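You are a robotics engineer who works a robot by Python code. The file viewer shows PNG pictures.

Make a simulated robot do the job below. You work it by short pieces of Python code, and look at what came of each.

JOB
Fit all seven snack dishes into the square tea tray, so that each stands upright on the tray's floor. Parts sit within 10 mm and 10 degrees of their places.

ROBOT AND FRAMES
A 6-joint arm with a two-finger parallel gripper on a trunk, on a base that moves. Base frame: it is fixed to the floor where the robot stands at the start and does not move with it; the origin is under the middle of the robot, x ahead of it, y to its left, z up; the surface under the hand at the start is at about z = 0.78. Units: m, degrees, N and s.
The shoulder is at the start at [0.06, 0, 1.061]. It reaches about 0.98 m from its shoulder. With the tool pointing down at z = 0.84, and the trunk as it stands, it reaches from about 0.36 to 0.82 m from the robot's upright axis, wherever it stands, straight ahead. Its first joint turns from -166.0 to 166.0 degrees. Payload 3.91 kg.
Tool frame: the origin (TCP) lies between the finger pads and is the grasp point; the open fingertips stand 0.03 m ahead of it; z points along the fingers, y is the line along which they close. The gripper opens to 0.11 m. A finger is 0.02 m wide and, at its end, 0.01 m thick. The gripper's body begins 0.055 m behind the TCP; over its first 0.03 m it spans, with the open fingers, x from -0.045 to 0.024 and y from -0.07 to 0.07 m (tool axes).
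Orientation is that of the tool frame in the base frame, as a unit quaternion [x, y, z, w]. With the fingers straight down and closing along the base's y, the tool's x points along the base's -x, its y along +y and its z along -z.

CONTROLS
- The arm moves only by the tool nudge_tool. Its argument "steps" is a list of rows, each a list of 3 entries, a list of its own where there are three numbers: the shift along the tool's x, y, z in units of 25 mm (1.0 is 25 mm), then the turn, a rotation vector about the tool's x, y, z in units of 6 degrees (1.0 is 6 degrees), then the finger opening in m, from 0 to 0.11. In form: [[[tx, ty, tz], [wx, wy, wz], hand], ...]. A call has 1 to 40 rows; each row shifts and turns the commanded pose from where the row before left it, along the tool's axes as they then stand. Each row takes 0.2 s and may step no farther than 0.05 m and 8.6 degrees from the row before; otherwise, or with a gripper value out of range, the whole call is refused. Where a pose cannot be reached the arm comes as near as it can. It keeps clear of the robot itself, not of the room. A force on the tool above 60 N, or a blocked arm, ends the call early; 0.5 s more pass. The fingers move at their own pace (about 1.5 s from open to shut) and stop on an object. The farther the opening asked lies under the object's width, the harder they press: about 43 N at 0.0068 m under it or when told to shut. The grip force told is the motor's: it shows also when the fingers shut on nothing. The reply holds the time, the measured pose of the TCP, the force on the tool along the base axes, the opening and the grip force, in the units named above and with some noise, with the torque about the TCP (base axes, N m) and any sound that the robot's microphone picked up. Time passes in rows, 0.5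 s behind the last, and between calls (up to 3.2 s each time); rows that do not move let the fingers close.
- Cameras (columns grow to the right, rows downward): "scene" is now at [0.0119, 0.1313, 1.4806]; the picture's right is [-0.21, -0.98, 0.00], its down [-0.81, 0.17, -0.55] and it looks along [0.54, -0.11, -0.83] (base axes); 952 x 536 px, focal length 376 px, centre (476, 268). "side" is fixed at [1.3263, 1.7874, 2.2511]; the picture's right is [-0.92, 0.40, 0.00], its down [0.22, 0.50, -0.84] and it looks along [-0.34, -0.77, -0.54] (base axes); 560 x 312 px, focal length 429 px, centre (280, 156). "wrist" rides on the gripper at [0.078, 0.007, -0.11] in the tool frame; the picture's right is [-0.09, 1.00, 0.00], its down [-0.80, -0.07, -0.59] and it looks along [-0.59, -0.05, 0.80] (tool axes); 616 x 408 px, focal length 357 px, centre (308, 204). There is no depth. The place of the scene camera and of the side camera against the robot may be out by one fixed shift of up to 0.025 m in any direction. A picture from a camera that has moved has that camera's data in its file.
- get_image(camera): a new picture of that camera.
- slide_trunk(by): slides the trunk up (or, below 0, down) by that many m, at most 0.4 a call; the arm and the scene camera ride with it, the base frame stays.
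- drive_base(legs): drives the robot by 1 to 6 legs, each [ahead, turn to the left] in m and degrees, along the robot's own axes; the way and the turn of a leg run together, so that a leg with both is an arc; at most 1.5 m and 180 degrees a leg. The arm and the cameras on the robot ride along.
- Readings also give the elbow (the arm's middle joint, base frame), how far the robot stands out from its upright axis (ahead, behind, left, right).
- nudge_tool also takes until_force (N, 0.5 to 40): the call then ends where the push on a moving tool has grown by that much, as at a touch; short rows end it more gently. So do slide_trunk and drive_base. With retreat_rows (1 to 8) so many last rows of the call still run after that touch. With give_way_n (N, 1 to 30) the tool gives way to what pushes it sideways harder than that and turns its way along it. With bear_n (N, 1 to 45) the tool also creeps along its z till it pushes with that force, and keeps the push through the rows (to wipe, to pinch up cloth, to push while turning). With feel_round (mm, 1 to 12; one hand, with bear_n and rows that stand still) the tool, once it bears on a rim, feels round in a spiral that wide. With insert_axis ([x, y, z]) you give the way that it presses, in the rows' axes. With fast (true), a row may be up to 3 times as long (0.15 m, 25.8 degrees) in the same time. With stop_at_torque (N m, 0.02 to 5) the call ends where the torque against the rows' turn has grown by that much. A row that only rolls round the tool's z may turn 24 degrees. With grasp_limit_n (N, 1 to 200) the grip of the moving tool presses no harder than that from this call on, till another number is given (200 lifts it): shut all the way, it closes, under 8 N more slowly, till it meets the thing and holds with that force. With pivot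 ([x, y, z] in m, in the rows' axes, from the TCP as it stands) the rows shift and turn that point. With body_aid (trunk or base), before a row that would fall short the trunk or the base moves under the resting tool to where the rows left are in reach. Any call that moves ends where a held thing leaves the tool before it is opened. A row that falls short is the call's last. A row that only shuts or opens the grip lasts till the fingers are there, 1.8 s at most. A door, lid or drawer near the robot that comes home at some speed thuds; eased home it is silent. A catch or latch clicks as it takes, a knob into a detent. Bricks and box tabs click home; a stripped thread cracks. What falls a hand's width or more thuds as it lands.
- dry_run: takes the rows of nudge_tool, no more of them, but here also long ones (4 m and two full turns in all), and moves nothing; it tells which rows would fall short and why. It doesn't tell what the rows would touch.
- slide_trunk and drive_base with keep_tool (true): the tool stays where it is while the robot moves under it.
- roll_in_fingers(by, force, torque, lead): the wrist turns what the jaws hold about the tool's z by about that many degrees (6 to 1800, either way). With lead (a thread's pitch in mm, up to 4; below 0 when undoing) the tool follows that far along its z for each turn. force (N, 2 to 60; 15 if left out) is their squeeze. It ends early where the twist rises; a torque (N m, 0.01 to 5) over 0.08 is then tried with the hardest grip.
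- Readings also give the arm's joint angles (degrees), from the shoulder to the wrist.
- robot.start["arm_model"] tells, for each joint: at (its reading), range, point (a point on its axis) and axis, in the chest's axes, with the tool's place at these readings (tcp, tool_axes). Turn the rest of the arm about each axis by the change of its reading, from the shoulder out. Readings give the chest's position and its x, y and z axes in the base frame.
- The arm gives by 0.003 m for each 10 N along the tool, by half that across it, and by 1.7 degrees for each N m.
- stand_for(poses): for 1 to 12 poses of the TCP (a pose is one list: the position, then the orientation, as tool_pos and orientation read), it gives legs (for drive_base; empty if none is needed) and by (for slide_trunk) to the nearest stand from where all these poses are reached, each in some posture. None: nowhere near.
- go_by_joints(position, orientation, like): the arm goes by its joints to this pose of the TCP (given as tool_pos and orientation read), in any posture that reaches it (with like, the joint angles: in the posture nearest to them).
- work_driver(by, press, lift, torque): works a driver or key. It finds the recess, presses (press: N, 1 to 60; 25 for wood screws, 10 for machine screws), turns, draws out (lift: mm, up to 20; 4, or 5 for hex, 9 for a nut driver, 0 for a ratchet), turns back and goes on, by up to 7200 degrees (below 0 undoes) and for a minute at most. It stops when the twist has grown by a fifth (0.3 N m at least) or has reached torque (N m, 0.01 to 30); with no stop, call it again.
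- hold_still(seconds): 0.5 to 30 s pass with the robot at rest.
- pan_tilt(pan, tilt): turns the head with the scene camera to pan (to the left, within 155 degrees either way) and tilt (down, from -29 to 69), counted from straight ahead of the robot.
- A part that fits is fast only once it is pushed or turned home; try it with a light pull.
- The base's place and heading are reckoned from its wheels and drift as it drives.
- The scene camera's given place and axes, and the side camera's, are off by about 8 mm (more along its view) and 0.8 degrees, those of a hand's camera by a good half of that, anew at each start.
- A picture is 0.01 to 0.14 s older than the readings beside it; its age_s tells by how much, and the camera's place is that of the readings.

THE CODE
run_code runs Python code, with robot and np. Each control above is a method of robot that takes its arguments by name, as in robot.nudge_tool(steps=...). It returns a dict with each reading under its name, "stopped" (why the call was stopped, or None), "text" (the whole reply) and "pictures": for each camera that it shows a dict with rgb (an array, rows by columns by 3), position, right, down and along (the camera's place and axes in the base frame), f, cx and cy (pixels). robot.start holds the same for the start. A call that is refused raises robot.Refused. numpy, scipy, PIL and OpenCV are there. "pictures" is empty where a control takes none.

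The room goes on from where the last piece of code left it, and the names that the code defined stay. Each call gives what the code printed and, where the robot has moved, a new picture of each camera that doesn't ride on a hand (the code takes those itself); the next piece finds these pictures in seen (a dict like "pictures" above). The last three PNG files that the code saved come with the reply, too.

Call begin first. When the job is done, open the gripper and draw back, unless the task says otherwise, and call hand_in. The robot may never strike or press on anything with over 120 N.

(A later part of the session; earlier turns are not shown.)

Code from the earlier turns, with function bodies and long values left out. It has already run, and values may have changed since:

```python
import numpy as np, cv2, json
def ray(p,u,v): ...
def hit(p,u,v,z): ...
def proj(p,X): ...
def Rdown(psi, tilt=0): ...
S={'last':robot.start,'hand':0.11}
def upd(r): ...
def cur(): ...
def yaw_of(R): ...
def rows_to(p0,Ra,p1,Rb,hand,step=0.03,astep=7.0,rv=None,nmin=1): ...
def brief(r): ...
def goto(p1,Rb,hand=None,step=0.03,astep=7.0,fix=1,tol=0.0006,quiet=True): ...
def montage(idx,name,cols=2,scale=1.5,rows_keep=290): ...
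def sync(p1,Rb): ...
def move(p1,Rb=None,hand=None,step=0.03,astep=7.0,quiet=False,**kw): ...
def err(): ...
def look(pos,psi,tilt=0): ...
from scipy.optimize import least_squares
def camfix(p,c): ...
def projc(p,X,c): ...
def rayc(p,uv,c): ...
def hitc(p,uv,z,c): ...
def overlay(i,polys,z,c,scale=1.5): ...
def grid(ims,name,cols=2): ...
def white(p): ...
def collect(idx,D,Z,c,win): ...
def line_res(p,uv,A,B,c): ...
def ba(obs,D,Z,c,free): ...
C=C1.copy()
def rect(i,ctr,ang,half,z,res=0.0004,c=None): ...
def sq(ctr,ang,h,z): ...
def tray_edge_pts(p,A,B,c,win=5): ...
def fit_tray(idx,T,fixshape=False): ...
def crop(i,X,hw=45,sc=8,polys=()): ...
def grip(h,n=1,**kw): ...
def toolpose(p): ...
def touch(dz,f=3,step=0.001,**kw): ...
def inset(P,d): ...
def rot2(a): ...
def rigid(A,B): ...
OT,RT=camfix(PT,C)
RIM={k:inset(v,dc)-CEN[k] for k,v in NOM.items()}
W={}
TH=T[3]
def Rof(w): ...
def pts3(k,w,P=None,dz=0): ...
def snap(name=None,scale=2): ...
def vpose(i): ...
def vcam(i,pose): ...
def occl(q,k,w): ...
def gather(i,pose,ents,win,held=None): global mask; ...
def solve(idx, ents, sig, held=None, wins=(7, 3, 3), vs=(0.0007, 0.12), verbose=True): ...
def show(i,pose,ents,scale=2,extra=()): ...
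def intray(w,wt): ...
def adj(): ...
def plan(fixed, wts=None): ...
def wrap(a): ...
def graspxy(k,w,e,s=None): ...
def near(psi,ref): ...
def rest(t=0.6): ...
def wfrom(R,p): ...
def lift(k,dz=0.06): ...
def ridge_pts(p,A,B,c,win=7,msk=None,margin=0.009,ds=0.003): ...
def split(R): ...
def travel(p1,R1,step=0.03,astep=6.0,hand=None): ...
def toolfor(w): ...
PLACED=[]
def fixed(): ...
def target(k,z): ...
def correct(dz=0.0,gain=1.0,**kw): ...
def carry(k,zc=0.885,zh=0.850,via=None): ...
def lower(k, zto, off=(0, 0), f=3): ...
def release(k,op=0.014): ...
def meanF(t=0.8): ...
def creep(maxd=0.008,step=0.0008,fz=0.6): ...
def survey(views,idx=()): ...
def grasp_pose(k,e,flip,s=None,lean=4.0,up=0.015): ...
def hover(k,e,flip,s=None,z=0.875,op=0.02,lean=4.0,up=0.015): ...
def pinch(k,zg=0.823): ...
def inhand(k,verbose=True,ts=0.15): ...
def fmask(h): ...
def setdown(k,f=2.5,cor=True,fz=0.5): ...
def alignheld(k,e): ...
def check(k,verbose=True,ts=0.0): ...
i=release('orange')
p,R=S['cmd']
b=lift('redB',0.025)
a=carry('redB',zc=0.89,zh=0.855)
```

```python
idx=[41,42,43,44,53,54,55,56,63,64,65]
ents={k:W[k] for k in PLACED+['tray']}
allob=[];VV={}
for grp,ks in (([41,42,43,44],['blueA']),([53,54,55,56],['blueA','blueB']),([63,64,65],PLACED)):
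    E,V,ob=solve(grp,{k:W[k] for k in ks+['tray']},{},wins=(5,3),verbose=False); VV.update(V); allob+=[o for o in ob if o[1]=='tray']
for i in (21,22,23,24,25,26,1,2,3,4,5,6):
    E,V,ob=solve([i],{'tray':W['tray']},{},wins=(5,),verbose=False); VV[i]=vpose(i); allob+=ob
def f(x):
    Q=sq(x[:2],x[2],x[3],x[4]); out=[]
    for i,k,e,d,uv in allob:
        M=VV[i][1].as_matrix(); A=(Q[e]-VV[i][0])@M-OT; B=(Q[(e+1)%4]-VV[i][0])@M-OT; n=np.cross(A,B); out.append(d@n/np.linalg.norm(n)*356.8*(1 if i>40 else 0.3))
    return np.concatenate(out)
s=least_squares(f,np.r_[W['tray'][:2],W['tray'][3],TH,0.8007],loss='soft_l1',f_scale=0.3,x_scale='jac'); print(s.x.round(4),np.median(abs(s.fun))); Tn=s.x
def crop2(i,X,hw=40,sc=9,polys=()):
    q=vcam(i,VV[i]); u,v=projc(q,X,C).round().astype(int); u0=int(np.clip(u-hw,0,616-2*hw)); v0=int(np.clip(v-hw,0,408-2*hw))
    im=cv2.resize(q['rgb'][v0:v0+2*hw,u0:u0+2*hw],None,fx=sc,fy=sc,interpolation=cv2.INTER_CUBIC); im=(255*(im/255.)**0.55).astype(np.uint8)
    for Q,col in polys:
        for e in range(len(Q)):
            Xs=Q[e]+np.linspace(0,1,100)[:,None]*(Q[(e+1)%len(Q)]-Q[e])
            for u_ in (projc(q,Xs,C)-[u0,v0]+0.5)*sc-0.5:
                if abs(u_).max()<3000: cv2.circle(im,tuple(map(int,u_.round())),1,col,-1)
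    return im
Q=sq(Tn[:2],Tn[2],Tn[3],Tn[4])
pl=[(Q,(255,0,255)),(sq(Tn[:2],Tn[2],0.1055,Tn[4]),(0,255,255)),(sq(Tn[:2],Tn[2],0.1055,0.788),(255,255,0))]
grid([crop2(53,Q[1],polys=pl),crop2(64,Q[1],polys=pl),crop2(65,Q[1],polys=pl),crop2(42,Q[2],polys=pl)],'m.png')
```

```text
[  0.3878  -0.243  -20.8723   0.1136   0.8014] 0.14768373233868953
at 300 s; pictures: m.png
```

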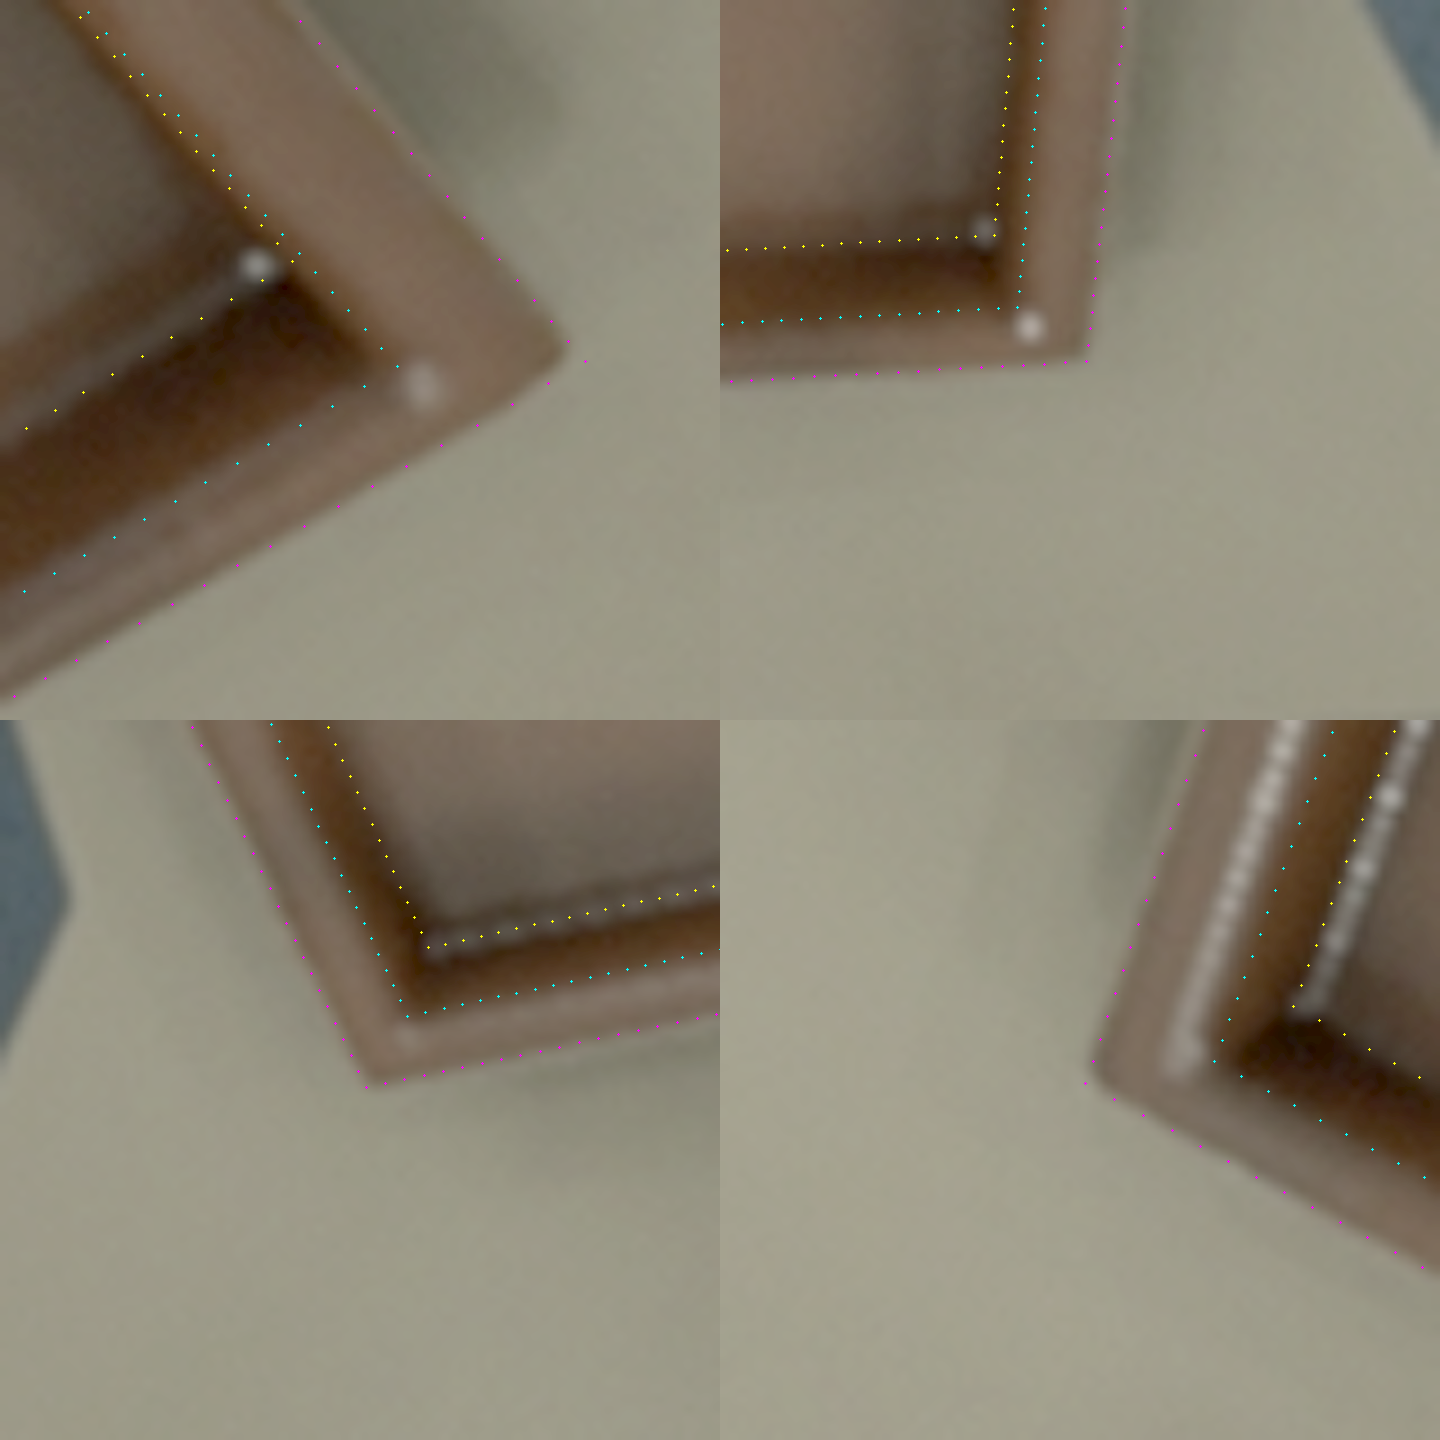

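```python
W['tray']=np.array([Tn[0],Tn[1],Tn[4],Tn[2],0,0]); TH=Tn[3]; RIM['tray']=np.array([(-1,-1),(1,-1),(1,1),(-1,1)])*TH
_=check('redB',verbose=False)
a=lower('redB',0.823,off=(1.8,0.6))
assert abs(S['w'][2]-0.823)<0.002
b=setdown('redB'); grid([a,b],'a.png',1)
```

```text
rim z 0.8543 to target mm/deg [0.4, -0.14, -0.04] tilt [0.03 0.08] true-cmd [-0.3  0.1 -0.1]
   gaps {'blueA': 2.3, 'yellow': 3.2, 'wall1': 2.3}
t 304.4 pos [0.3284, -0.2951, 0.8394] yaw -66.08 zax [-0.0662, -0.0285, -0.9974] F [0.0, 0.8, -0.8] M [0.02, 0.01, 0.02] open 0.0028 ff 42.8 stop None J [45.8, 32.0, 0.0, 128.2, -10.5, 21.5, 30.1]
    ["joints allow a turn about the tool's z of: [140.0, -200.0]"]
mean ['mean force: [0.19, 0.17, -0.78]'] [0.04, -0.01, 0.01]
   redB edges [0, 1] n 37 med 0.05 moved [0.4, -0.5, 0.1, 0.0, 0.0, 0.0]
   tray edges [3] n 9 med 0.93 moved [0.0, 0.0, 0.0, 0.0, 0.0, 0.0]
   blueA edges [0, 1, 2] n 51 med 0.08 moved [0.0, 0.0, 0.0, 0.0, 0.0, 0.0]
   blueB edges [0, 2] n 18 med 0.19 moved [0.0, 0.0, 0.0, 0.0, 0.0, 0.0]
   orange edges [1] n 19 med 0.05 moved [0.0, 0.0, 0.0, 0.0, 0.0, 0.0]
rim z 0.8234 to target mm/deg [-2.35, 0.44, -0.05] tilt [0.05 0.13] true-cmd [ 0.4 -0.   1.3]
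   gaps {'blueA': 4.0, 'yellow': 2.7, 'wall1': 2.7}
before [ 0.06 -0.15 -0.64] [0.0, -0.01, 0.01]
t 308.6 pos [0.3268, -0.2956, 0.8338] yaw -66.07 zax [-0.0645, -0.0296, -0.9975] F [0.6, 0.1, 0.3] M [-0.02, -0.02, -0.04] open 0.0028 ff 43.3 stop stopped in row 9: the force on the tool changed by as much as was asked; the commanded pose now lies on the row's line, as far along as the tool got J [46.0, 32.8, 0.0, 128.5, -11.2, 20.4, 30.6]
    ["joints allow a turn about the tool's z of: [140.0, -200.0]", "stopped in row 9: the force on the tool changed by as much as was asked; the commanded pose now lies on the row's line, as far along as the tool got"]
after touch [-0.18 -0.15  1.02] [-0.01, -0.05, 0.0]
   redB edges [0, 1] n 38 med 0.05 moved [0.0, -0.3, 0.1, 0.0, 0.0, 0.0]
   tray edges [3] n 10 med 0.19 moved [0.0, 0.0, 0.0, 0.0, 0.0, 0.0]
   blueA edges [0, 1, 2] n 78 med 0.10 moved [0.0, 0.0, 0.0, 0.0, 0.0, 0.0]
   blueB edges [0, 2] n 17 med 0.79 moved [0.0, 0.0, 0.0, 0.0, 0.0, 0.0]
   orange edges [1] n 15 med 0.05 moved [0.0, 0.0, 0.0, 0.0, 0.0, 0.0]
rim z 0.8167 to target mm/deg [0.64, 0.16, -0.05] tilt [0.02 0.26] true-cmd [-0.   0.2  0.8]
   gaps {'blueA': 2.5, 'yellow': 3.3, 'wall1': 1.9}
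at 309 s; pictures: scene, side, a.png
```

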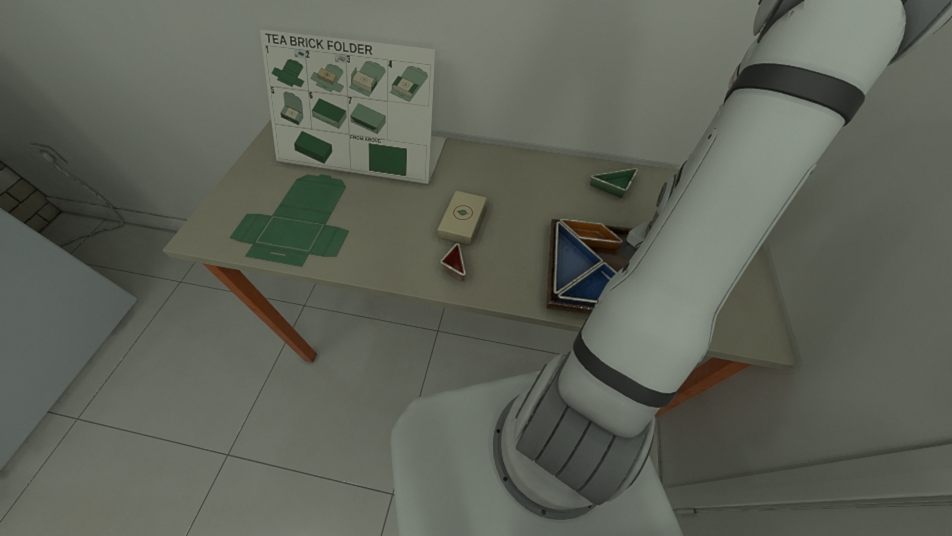

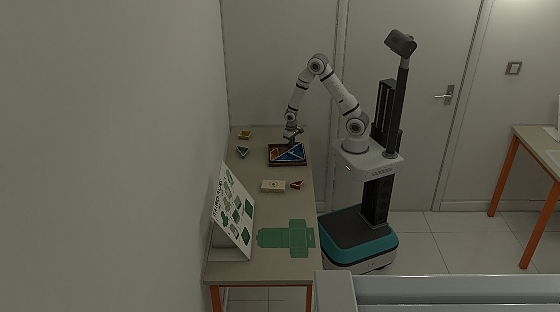

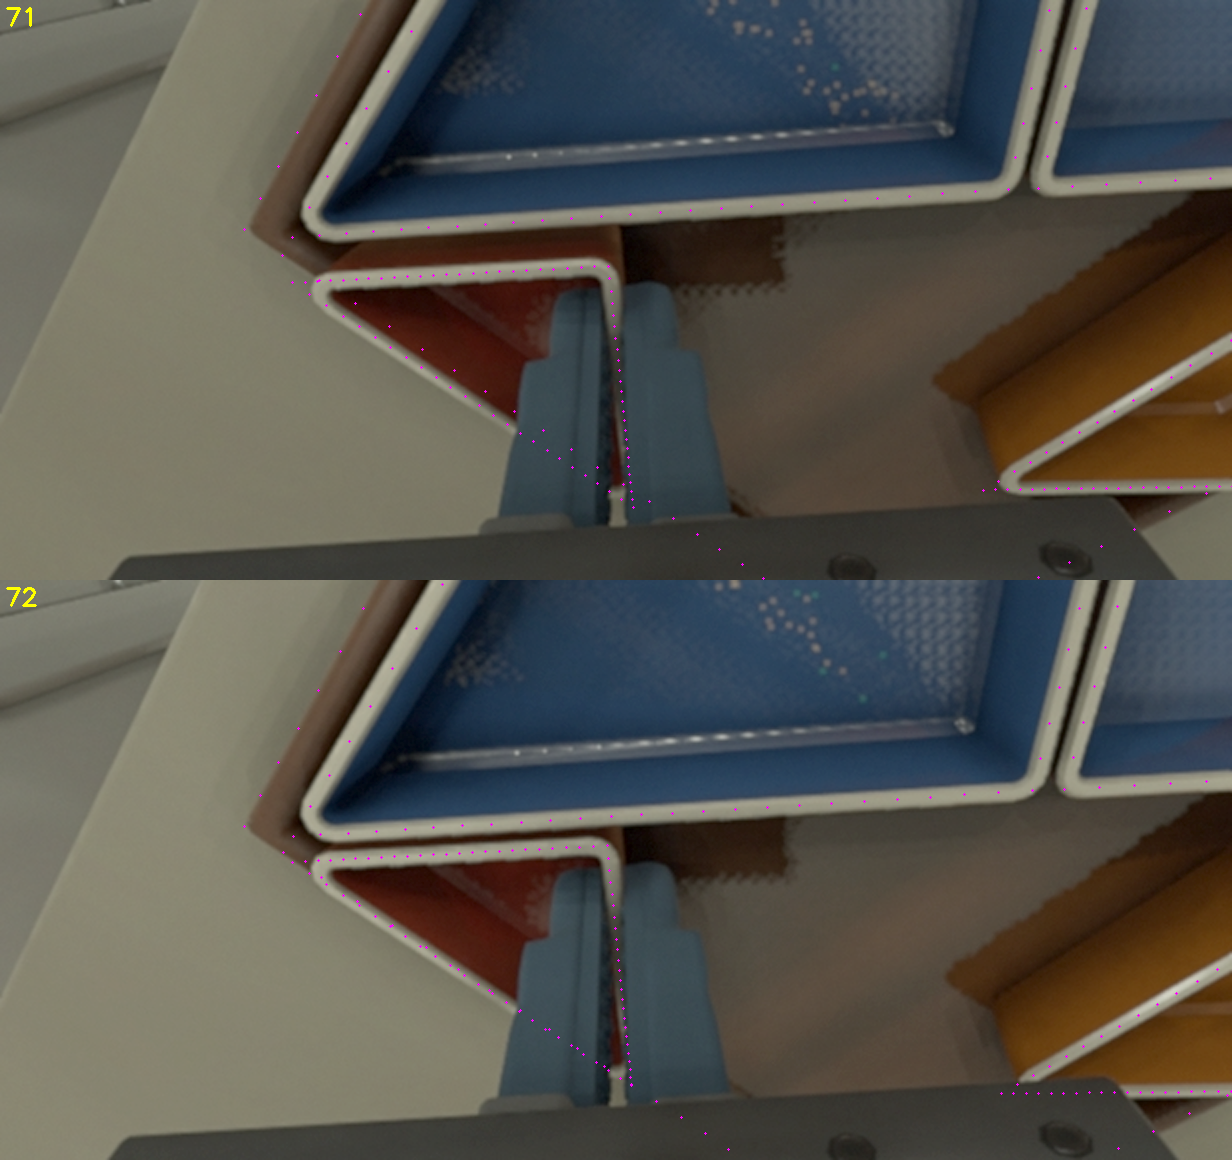

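```python
i=release('redB',op=0.013)
p,R=S['cmd']; travel([p[0],p[1],0.94],R)
_=survey([(-0.02,-0.03,0.97,-20),(0.0,0.0,0.98,-110)],[i])
hover('redA',0,0,op=0.018)
```

```text
t 310.6 pos [0.3269, -0.2956, 0.8335] yaw -66.07 zax [-0.0645, -0.0296, -0.9975] F [-0.9, 0.3, -0.5] M [0.0, 0.02, -0.01] open 0.0131 ff 0.0 stop None J [46.0, 32.8, 0.0, 128.5, -11.3, 20.4, 30.7]
    ['mean force: [0.12, -0.17, 0.15]']
t 313.6 pos [0.326, -0.2964, 0.8825] yaw -66.07 zax [-0.0645, -0.0296, -0.9975] F [-0.2, 0.2, 0.5] M [0.01, 0.01, 0.01] open 0.0131 ff 0.1 stop None J [46.0, 25.7, 0.0, 128.5, -8.5, 27.5, 27.6]
    ['mean force: [-0.03, 0.04, -0.25]']
   blueA edges [0, 1, 2] n 267 med 0.06 moved [-0.2, -0.2, -0.2, -0.0, 0.3, 0.1]
   blueB edges [0, 1, 2] n 170 med 0.05 moved [-0.2, -0.3, -0.7, 0.0, 0.1, -0.1]
   orange edges [0, 1, 2, 3] n 200 med 0.06 moved [-0.3, -0.3, -0.7, 0.1, 0.2, 0.0]
   redB edges [0, 1, 2] n 171 med 0.07 moved [0.1, 0.6, 0.7, 0.2, -0.1, 0.1]
   tray edges [0, 1, 3] n 86 med 0.19 moved [-0.1, 0.1, 0.0, 0.1, 0.0, 0.0]
blueA off nominal mm [-1.7  1.2] yaw 0.28 z 0.8176 tilt [0.02 0.16]
blueB off nominal mm [-1.5  1.5] yaw -0.01 z 0.8171 tilt [0.11 0.04]
orange off nominal mm [0.5 2.3] yaw 0.05 z 0.8172 tilt [-0.19 -0.21]
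redB off nominal mm [-2.4 -0.8] yaw 0.13 z 0.8173 tilt [-0.05  0.08]
tray [  0.3877  -0.2429   0.8014 -20.7918   0.       0.    ]
{('blueA', 'blueB'): 1.7, ('blueA', 'wall1'): 1.3, ('blueA', 'yellow'): 2.6, ('blueA', 'redB'): 2.1, ('blueB', 'redA'): 2.5, ('blueB', 'orange'): 2.3, ('blueB', 'wall1'): 1.9, ('green', 'wall0'): 2.8, ('green', 'yellow'): 3.3, ('green', 'orange'): 3.7, ('green', 'wall2'): 2.8, ('yellow', 'redB'): 3.1, ('yellow', 'redA'): 3.1, ('redA', 'orange'): 2.3, ('redB', 'wall1'): 2.5, ('orange', 'wall3'): 2.9}
   redA edges [0, 1, 2] n 59 med 0.07 moved [0.7, 0.7, -0.4, 0.1, 0.0, 0.0]
grasp [0.4476 0.0832] -136.6 shift [1.  0.7] rim z 0.8078 J [-13.8, 25.9, 0.0, 131.1, -9.7, 21.5, 159.6]
at 330 s; pictures: scene, side, m.png, a.png
```

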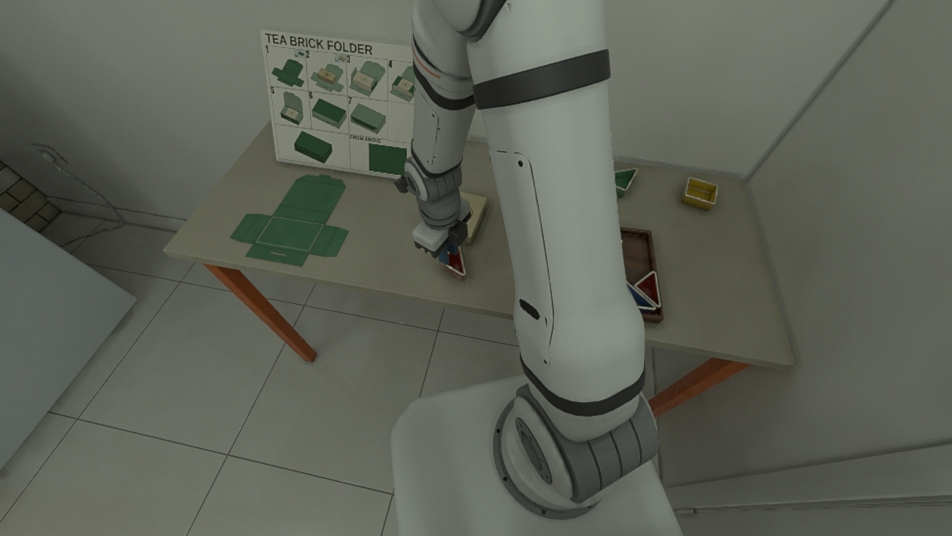

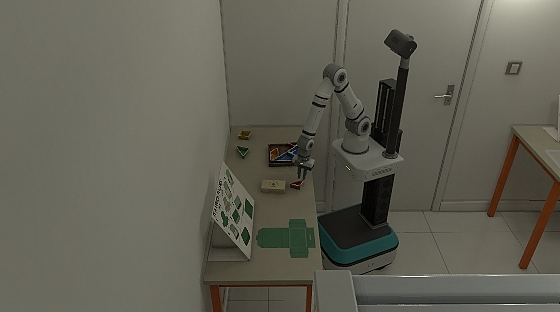

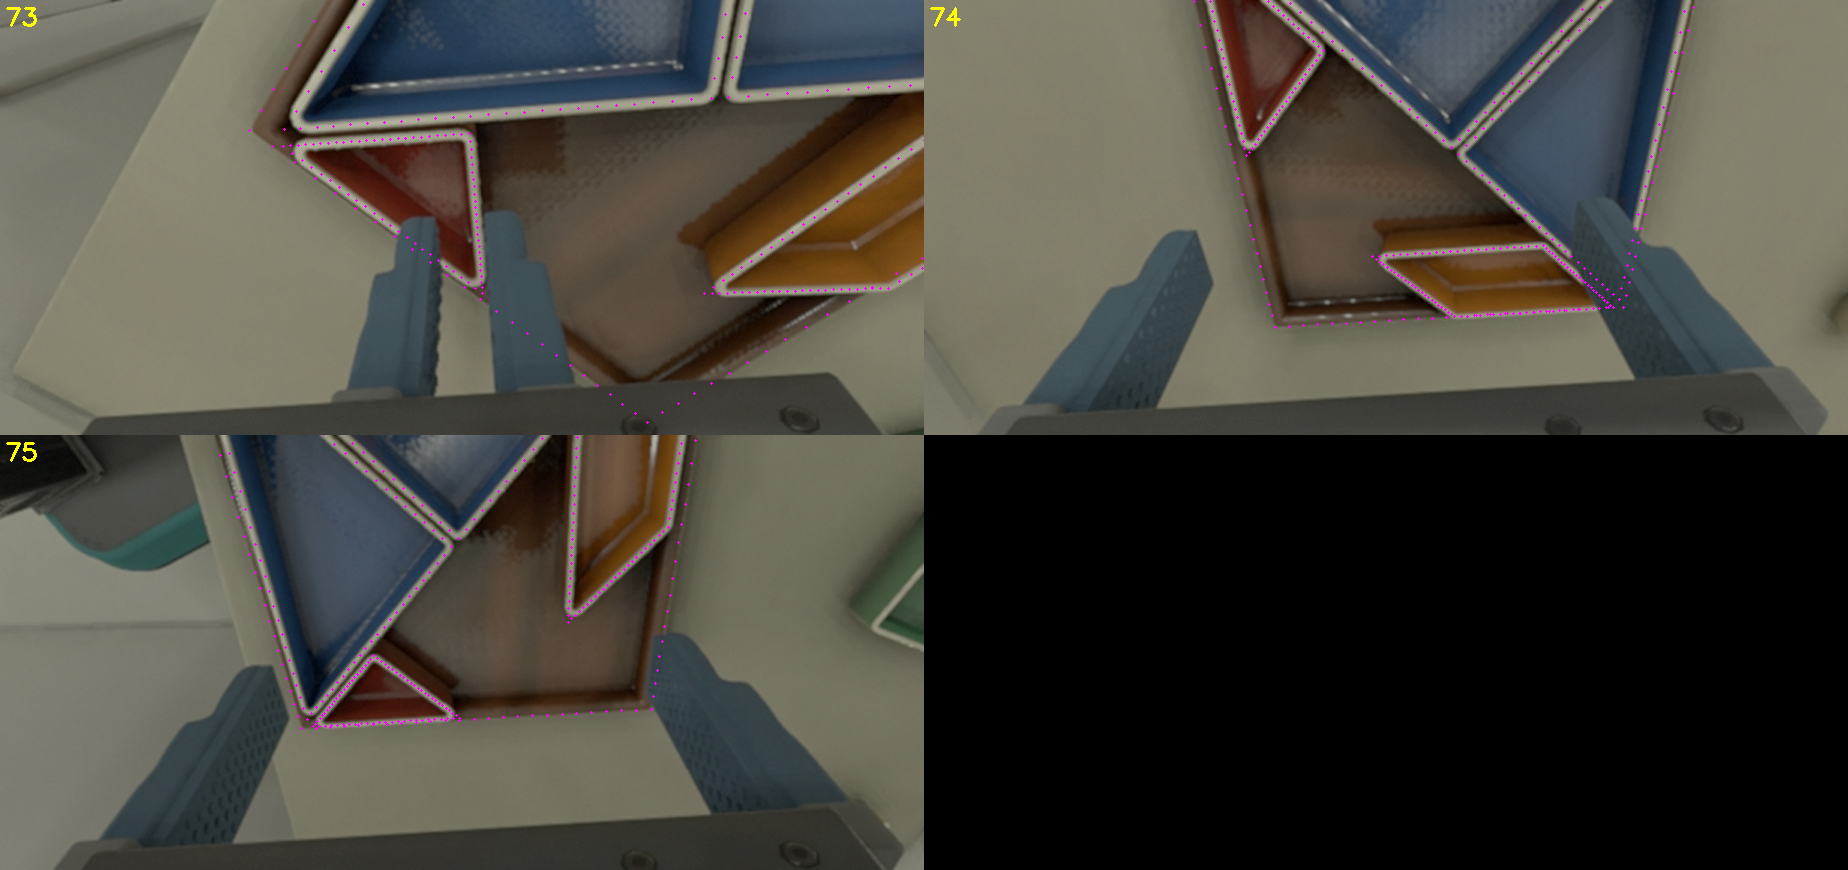

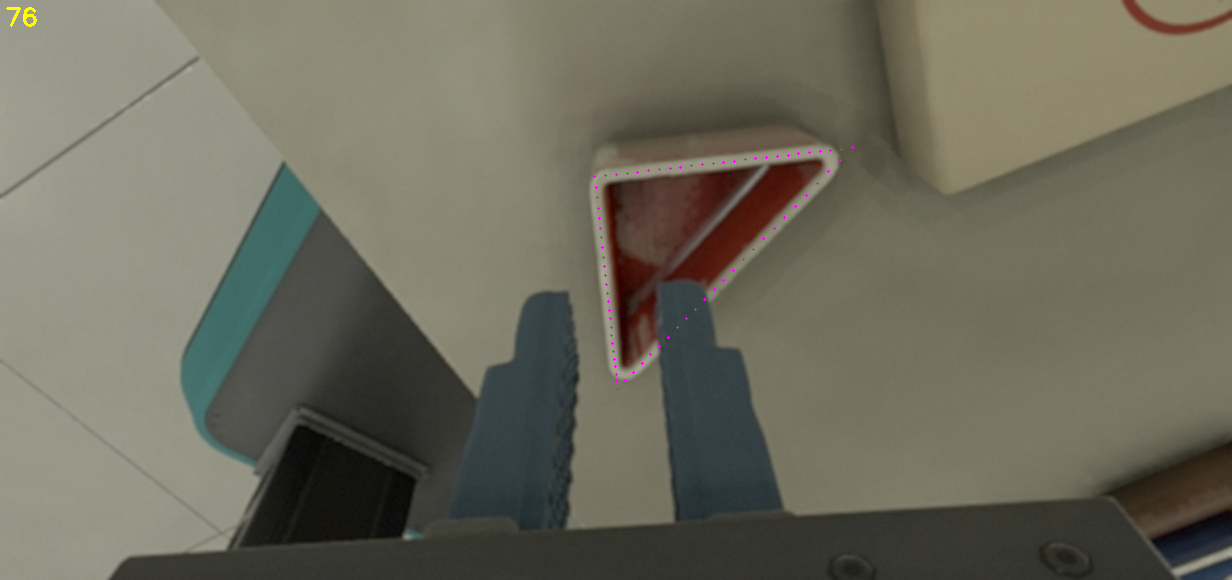

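```python
a=pinch('redA',0.823); b=lift('redA',0.025); grid([a,b],'a.png',1)
```

```text
t 332.7 pos [0.4473, 0.0826, 0.8225] yaw -136.78 zax [0.0466, -0.0525, -0.9975] F [0.3, -0.6, 1.0] M [0.0, -0.02, 0.0] open 0.0179 ff 0.1 stop None J [-13.9, 33.7, 0.0, 130.7, -14.6, 14.2, 164.7]
    ["joints allow a turn about the tool's z of: [10.0, -340.0]"]
t 334.2 pos [0.4477, 0.0826, 0.8229] yaw -136.78 zax [0.0466, -0.0525, -0.9975] F [-1.5, 0.4, 0.8] M [-0.07, -0.05, 0.0] open 0.0032 ff 43.0 stop None J [-13.9, 33.6, 0.0, 130.7, -15.0, 14.2, 165.2]
    ['mean force: [-0.36, -0.1, 1.42]']
   redA edges [1, 2] n 37 med 0.07 moved [-0.3, 0.7, -0.5, -0.3, -0.0, 0.0]
held tilt [-0.09  0.13] centre in tool [ 0.2 20.7 17.1]
t 337.2 pos [0.4478, 0.0813, 0.8484] yaw -136.79 zax [0.0455, -0.0551, -0.9974] F [0.2, 0.1, -1.1] M [0.0, 0.01, -0.01] open 0.003 ff 42.7 stop None J [-13.9, 29.9, 0.0, 131.0, -11.7, 17.7, 161.7]
    ['mean force: [-0.05, -0.13, -0.75]']
   redA edges [1, 2] n 35 med 0.07 moved [0.0, 0.1, -0.1, -0.0, -0.0, 0.0]
held tilt [-0.02  0.22] centre in tool [ 0.3 20.6 17.2]
at 337 s; pictures: scene, side, a.png
```

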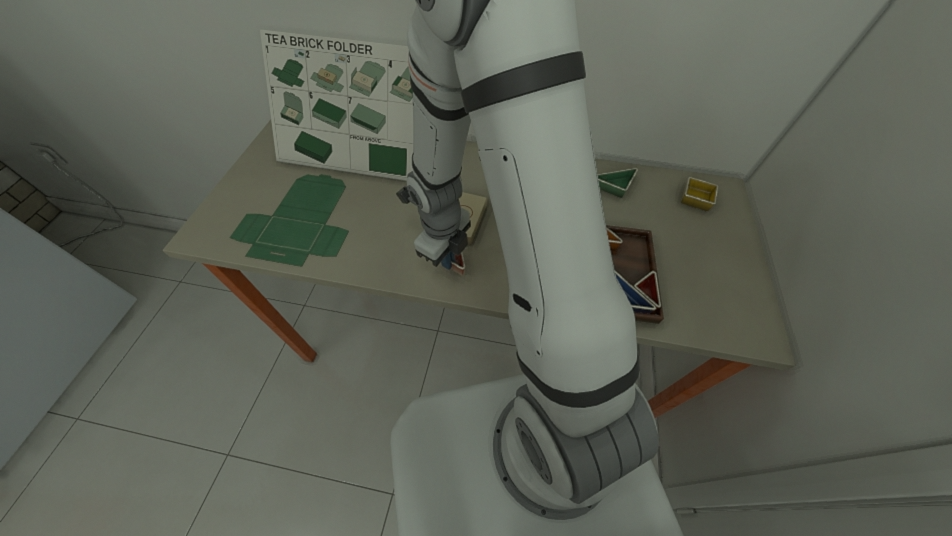

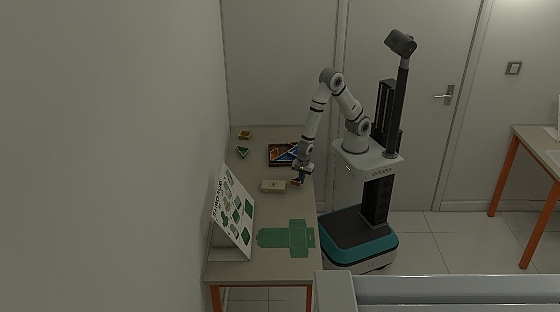

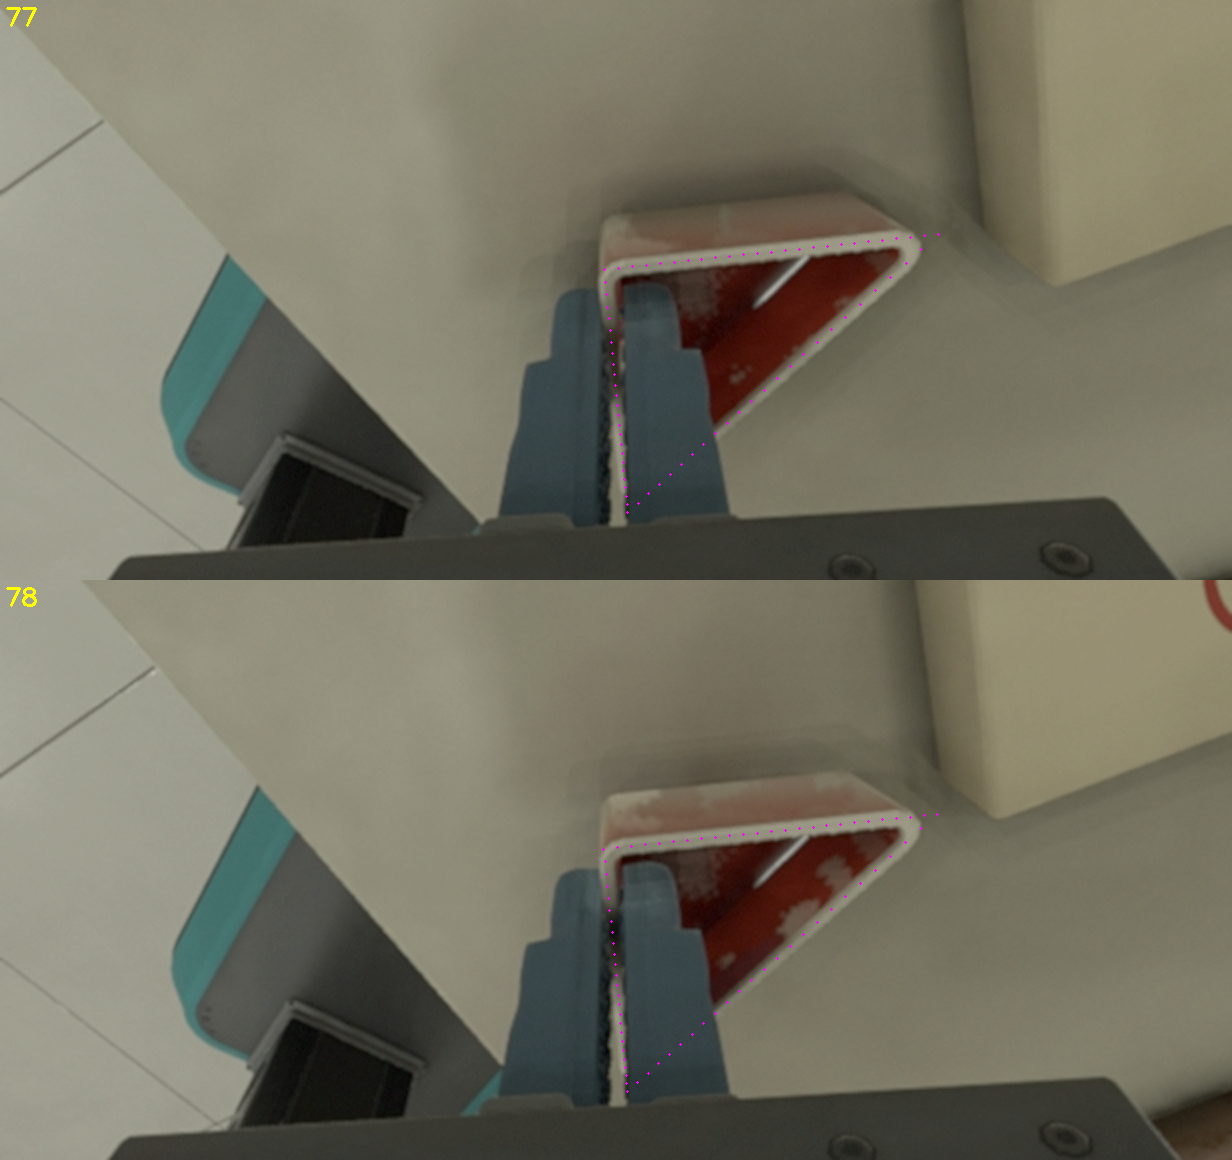

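```python
alignheld('redA',0)
a=carry('redA',zc=0.89,zh=0.855); grid([a],'a.png',1)
```

```text
edge angle in tool 0.28
t 345.4 pos [0.4007, -0.2626, 0.8704] yaw -65.72 zax [0.0628, 0.0309, -0.9975] F [0.1, -0.3, -0.7] M [0.02, 0.02, 0.0] open 0.003 ff 43.2 stop None J [39.4, 29.2, 0.0, 124.9, 8.9, 24.5, 18.3]
    ['mean force: [-0.09, -0.01, -0.33]']
([0.6, 0.2, -0.3], [0.1, 0.04, 0.07])
   redA edges [1, 2] n 35 med 0.15 moved [-0.3, -0.1, -0.1, -0.2, 0.0, 0.0]
   tray edges [0, 1] n 14 med 0.23 moved [0.0, 0.0, 0.0, 0.0, 0.0, 0.0]
   blueA edges [0, 1, 2] n 67 med 0.07 moved [0.0, 0.0, 0.0, 0.0, 0.0, 0.0]
   blueB edges [0, 1, 2] n 68 med 0.11 moved [0.0, 0.0, 0.0, 0.0, 0.0, 0.0]
   orange edges [0, 2, 3] n 56 med 0.12 moved [0.0, 0.0, 0.0, 0.0, 0.0, 0.0]
   redB edges [0, 1, 2] n 70 med 0.04 moved [0.0, 0.0, 0.0, 0.0, 0.0, 0.0]
rim z 0.8549 to target mm/deg [0.09, 0.15, 0.09] tilt [0.05 0.09] true-cmd [ 0.2 -0.4  0.1]
   gaps {'blueB': 2.6, 'yellow': 3.0, 'orange': 2.2}
at 345 s; pictures: scene, side, a.png
```

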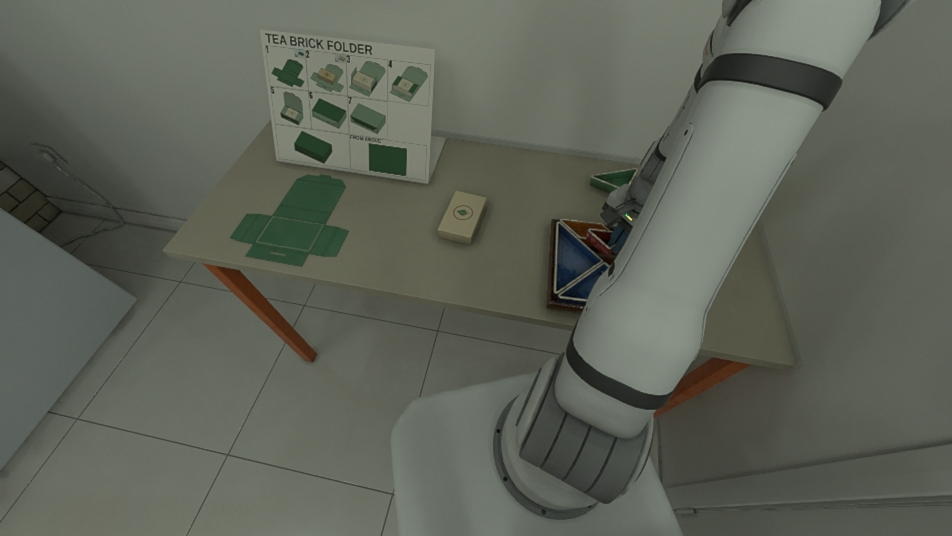

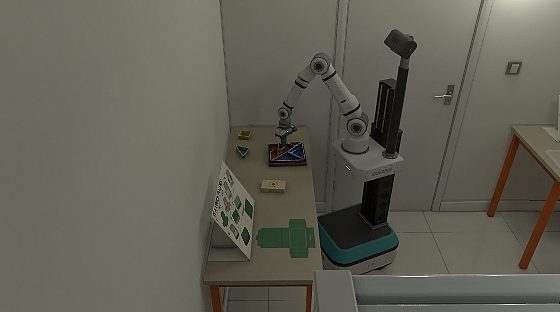

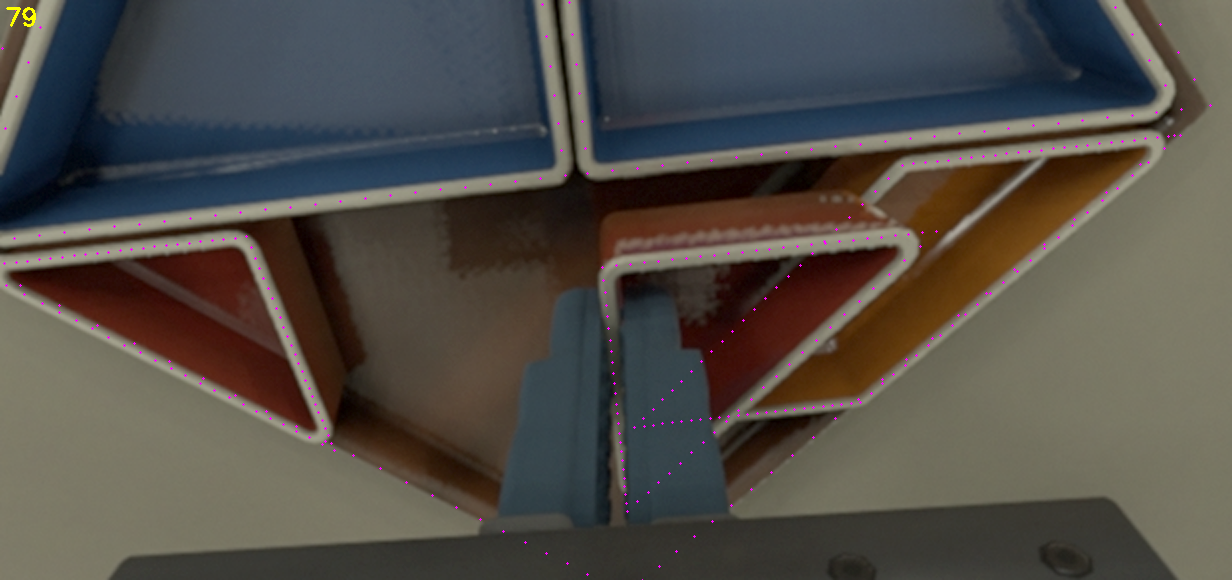

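```python
a=lower('redA',0.823,off=(-0.6,-1.6))
assert abs(S['w'][2]-0.823)<0.002
b=setdown('redA'); grid([a,b],'a.png',1)
```

```text
t 349.7 pos [0.4005, -0.2641, 0.8398] yaw -65.72 zax [0.0628, 0.0309, -0.9975] F [0.2, 0.1, -0.5] M [-0.04, 0.01, 0.01] open 0.003 ff 43.5 stop None J [39.6, 33.6, 0.0, 124.7, 10.6, 20.4, 16.3]
    ["joints allow a turn about the tool's z of: [150.0, -190.0]"]
mean ['mean force: [-0.03, -0.05, -0.58]'] [0.03, 0.0, -0.02]
   redA edges [1, 2] n 37 med 0.11 moved [-0.5, -0.3, -0.1, -0.2, 0.0, 0.0]
   blueA edges [0, 2] n 52 med 0.07 moved [0.0, 0.0, 0.0, 0.0, 0.0, 0.0]
   blueB edges [0, 2] n 34 med 0.10 moved [0.0, 0.0, 0.0, 0.0, 0.0, 0.0]
   orange edges [0, 2, 3] n 57 med 0.08 moved [0.0, 0.0, 0.0, 0.0, 0.0, 0.0]
   redB edges [0, 1, 2] n 56 med 0.04 moved [0.0, 0.0, 0.0, 0.0, 0.0, 0.0]
rim z 0.8229 to target mm/deg [1.51, 1.28, 0.19] tilt [-0.07  0.09] true-cmd [ 0.6 -0.5 -0.4]
   gaps {'blueB': 3.0, 'yellow': 2.1, 'orange': 3.1}
before [ 0.03 -0.33 -0.35] [-0.01, -0.01, 0.01]
t 353.3 pos [0.4007, -0.2628, 0.8351] yaw -65.72 zax [0.0645, 0.0298, -0.9975] F [-0.9, -0.2, 1.3] M [-0.07, -0.01, 0.02] open 0.003 ff 43.1 stop stopped in row 6: the force on the tool changed by as much as was asked; the commanded pose now lies on the row's line, as far along as the tool got J [39.4, 34.1, 0.0, 124.8, 10.9, 19.7, 16.2]
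    ["joints allow a turn about the tool's z of: [150.0, -190.0]", "stopped in row 6: the force on the tool changed by as much as was asked; the commanded pose now lies on the row's line, as far along as the tool got"]
after touch [-0.03 -0.11  0.65] [-0.04, -0.02, 0.01]
   redA edges [1, 2] n 37 med 0.07 moved [-0.5, -0.7, -0.1, -0.1, 0.0, 0.0]
   blueA edges [0, 2] n 51 med 0.09 moved [0.0, 0.0, 0.0, 0.0, 0.0, 0.0]
   blueB edges [0, 2] n 58 med 0.09 moved [0.0, 0.0, 0.0, 0.0, 0.0, 0.0]
   orange edges [0, 1, 2, 3] n 80 med 0.13 moved [0.0, 0.0, 0.0, 0.0, 0.0, 0.0]
   redB edges [0, 1, 2] n 53 med 0.08 moved [0.0, 0.0, 0.0, 0.0, 0.0, 0.0]
rim z 0.8195 to target mm/deg [0.82, -0.04, 0.27] tilt [-0.12  0.08] true-cmd [-0.2 -0.7 -0.3]
   gaps {'blueB': 2.1, 'yellow': 2.7, 'orange': 2.8}
at 354 s; pictures: scene, side, a.png
```

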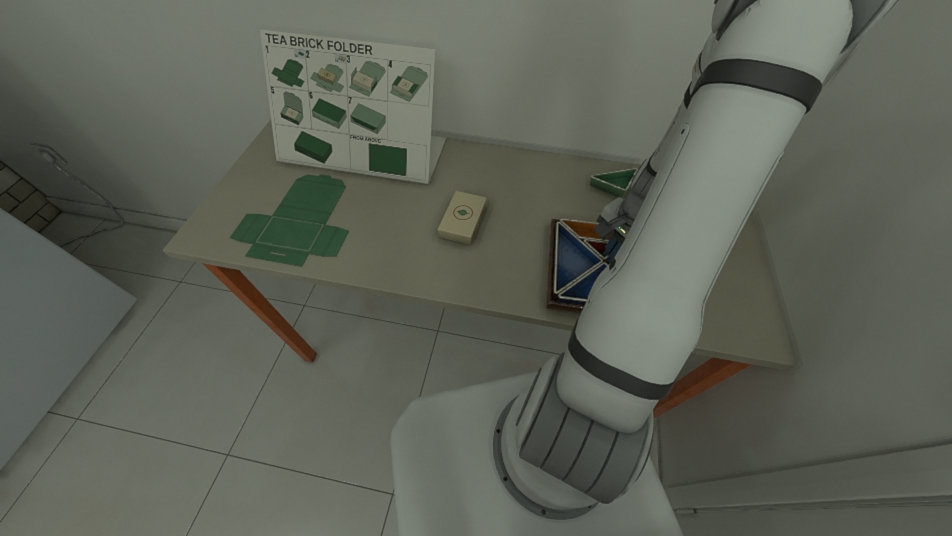

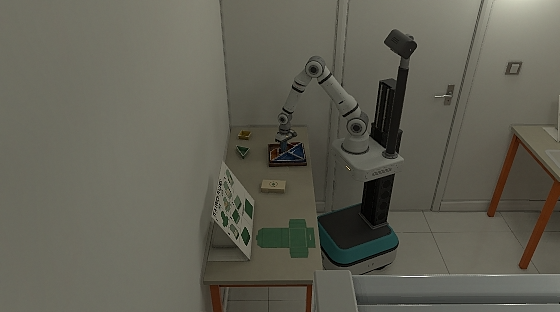

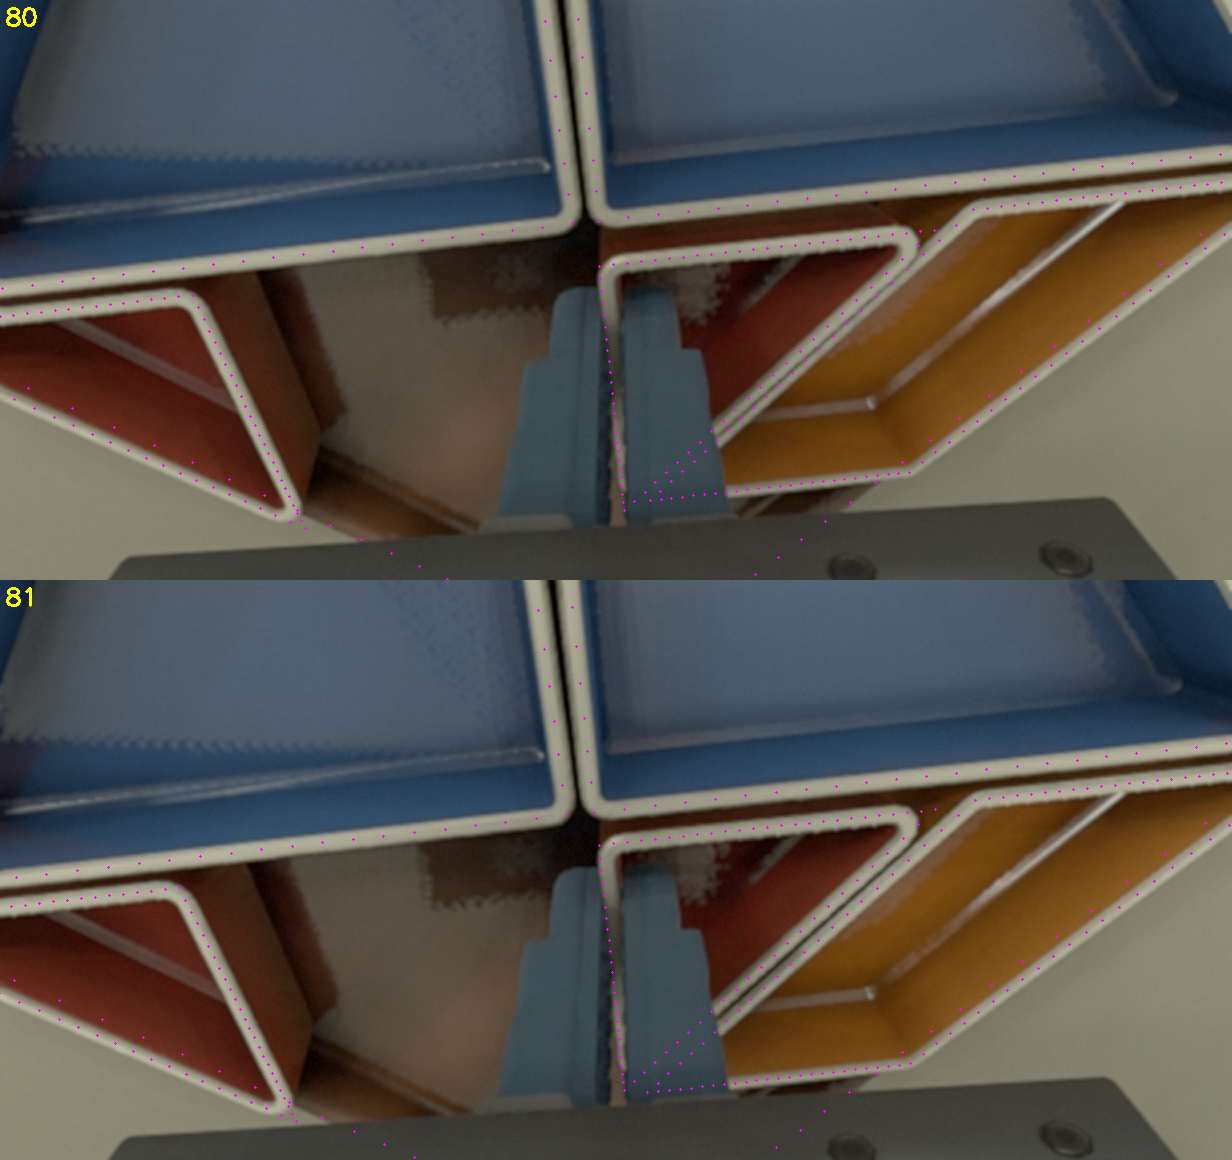

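```python
S['w'][2]=0.8177
i=release('redA',op=0.013)
p,R=S['cmd']; travel([p[0],p[1],0.94],R)
_=survey([(0.02,0.0,0.96,-110),(0.0,0.0,0.97,-20),(0.02,-0.03,0.97,40)],[i])
```

```text
t 355.2 pos [0.4006, -0.2628, 0.8349] yaw -65.56 zax [0.0627, 0.0309, -0.9976] F [-0.1, 0.2, 1.0] M [0.03, 0.0, -0.03] open 0.0131 ff 0.0 stop None J [39.4, 34.1, 0.0, 124.8, 10.8, 19.7, 16.0]
    ['mean force: [0.02, 0.05, 0.07]']
t 358.2 pos [0.4012, -0.2624, 0.8854] yaw -65.56 zax [0.0627, 0.0309, -0.9976] F [0.1, -0.1, 1.0] M [-0.02, 0.01, 0.0] open 0.0131 ff 0.0 stop None J [39.3, 27.3, 0.0, 124.6, 8.1, 26.6, 19.1]
    ['mean force: [0.09, 0.31, 0.06]']
   blueA edges [0, 1, 2] n 336 med 0.05 moved [-0.4, 0.0, -0.0, -0.0, 0.1, 0.0]
   blueB edges [0, 1, 2] n 367 med 0.06 moved [-0.5, 0.2, 0.5, -0.1, -0.2, -0.1]
   orange edges [0, 1, 2, 3] n 361 med 0.09 moved [-0.3, 0.2, 0.4, 0.0, 0.1, 0.2]
   redB edges [0, 1, 2] n 167 med 0.06 moved [-0.6, -0.0, 0.1, -0.0, -0.1, 0.0]
   redA edges [0, 1, 2] n 273 med 0.08 moved [0.8, 0.0, -0.2, 0.3, 0.3, 0.0]
   tray edges [0, 1] n 109 med 0.22 moved [-0.5, -0.2, 0.0, -0.1, 0.0, 0.0]
blueA off nominal mm [-1.6  1.3] yaw 0.40 z 0.8176 tilt [0.13 0.19]
blueB off nominal mm [-1.8  1.8] yaw 0.07 z 0.8176 tilt [-0.1  -0.06]
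orange off nominal mm [0.5 2.9] yaw 0.23 z 0.8175 tilt [-0.1   0.03]
redB off nominal mm [-2.4 -0.8] yaw 0.23 z 0.8175 tilt [-0.12  0.12]
redA off nominal mm [0.2 1.9] yaw 0.17 z 0.8175 tilt [0.25 0.04]
tray [  0.3872  -0.2431   0.8014 -20.9293   0.       0.    ]
{('blueA', 'blueB'): 1.6, ('blueA', 'wall1'): 1.1, ('blueA', 'yellow'): 2.6, ('blueA', 'redB'): 2.0, ('blueB', 'redA'): 2.8, ('blueB', 'orange'): 2.3, ('blueB', 'wall1'): 1.4, ('green', 'wall0'): 2.8, ('green', 'yellow'): 3.3, ('green', 'orange'): 3.8, ('green', 'wall2'): 2.8, ('yellow', 'redB'): 3.4, ('yellow', 'redA'): 3.4, ('redA', 'orange'): 2.0, ('redB', 'wall1'): 2.4, ('orange', 'wall3'): 2.8}
at 373 s; pictures: scene, side, m.png
```

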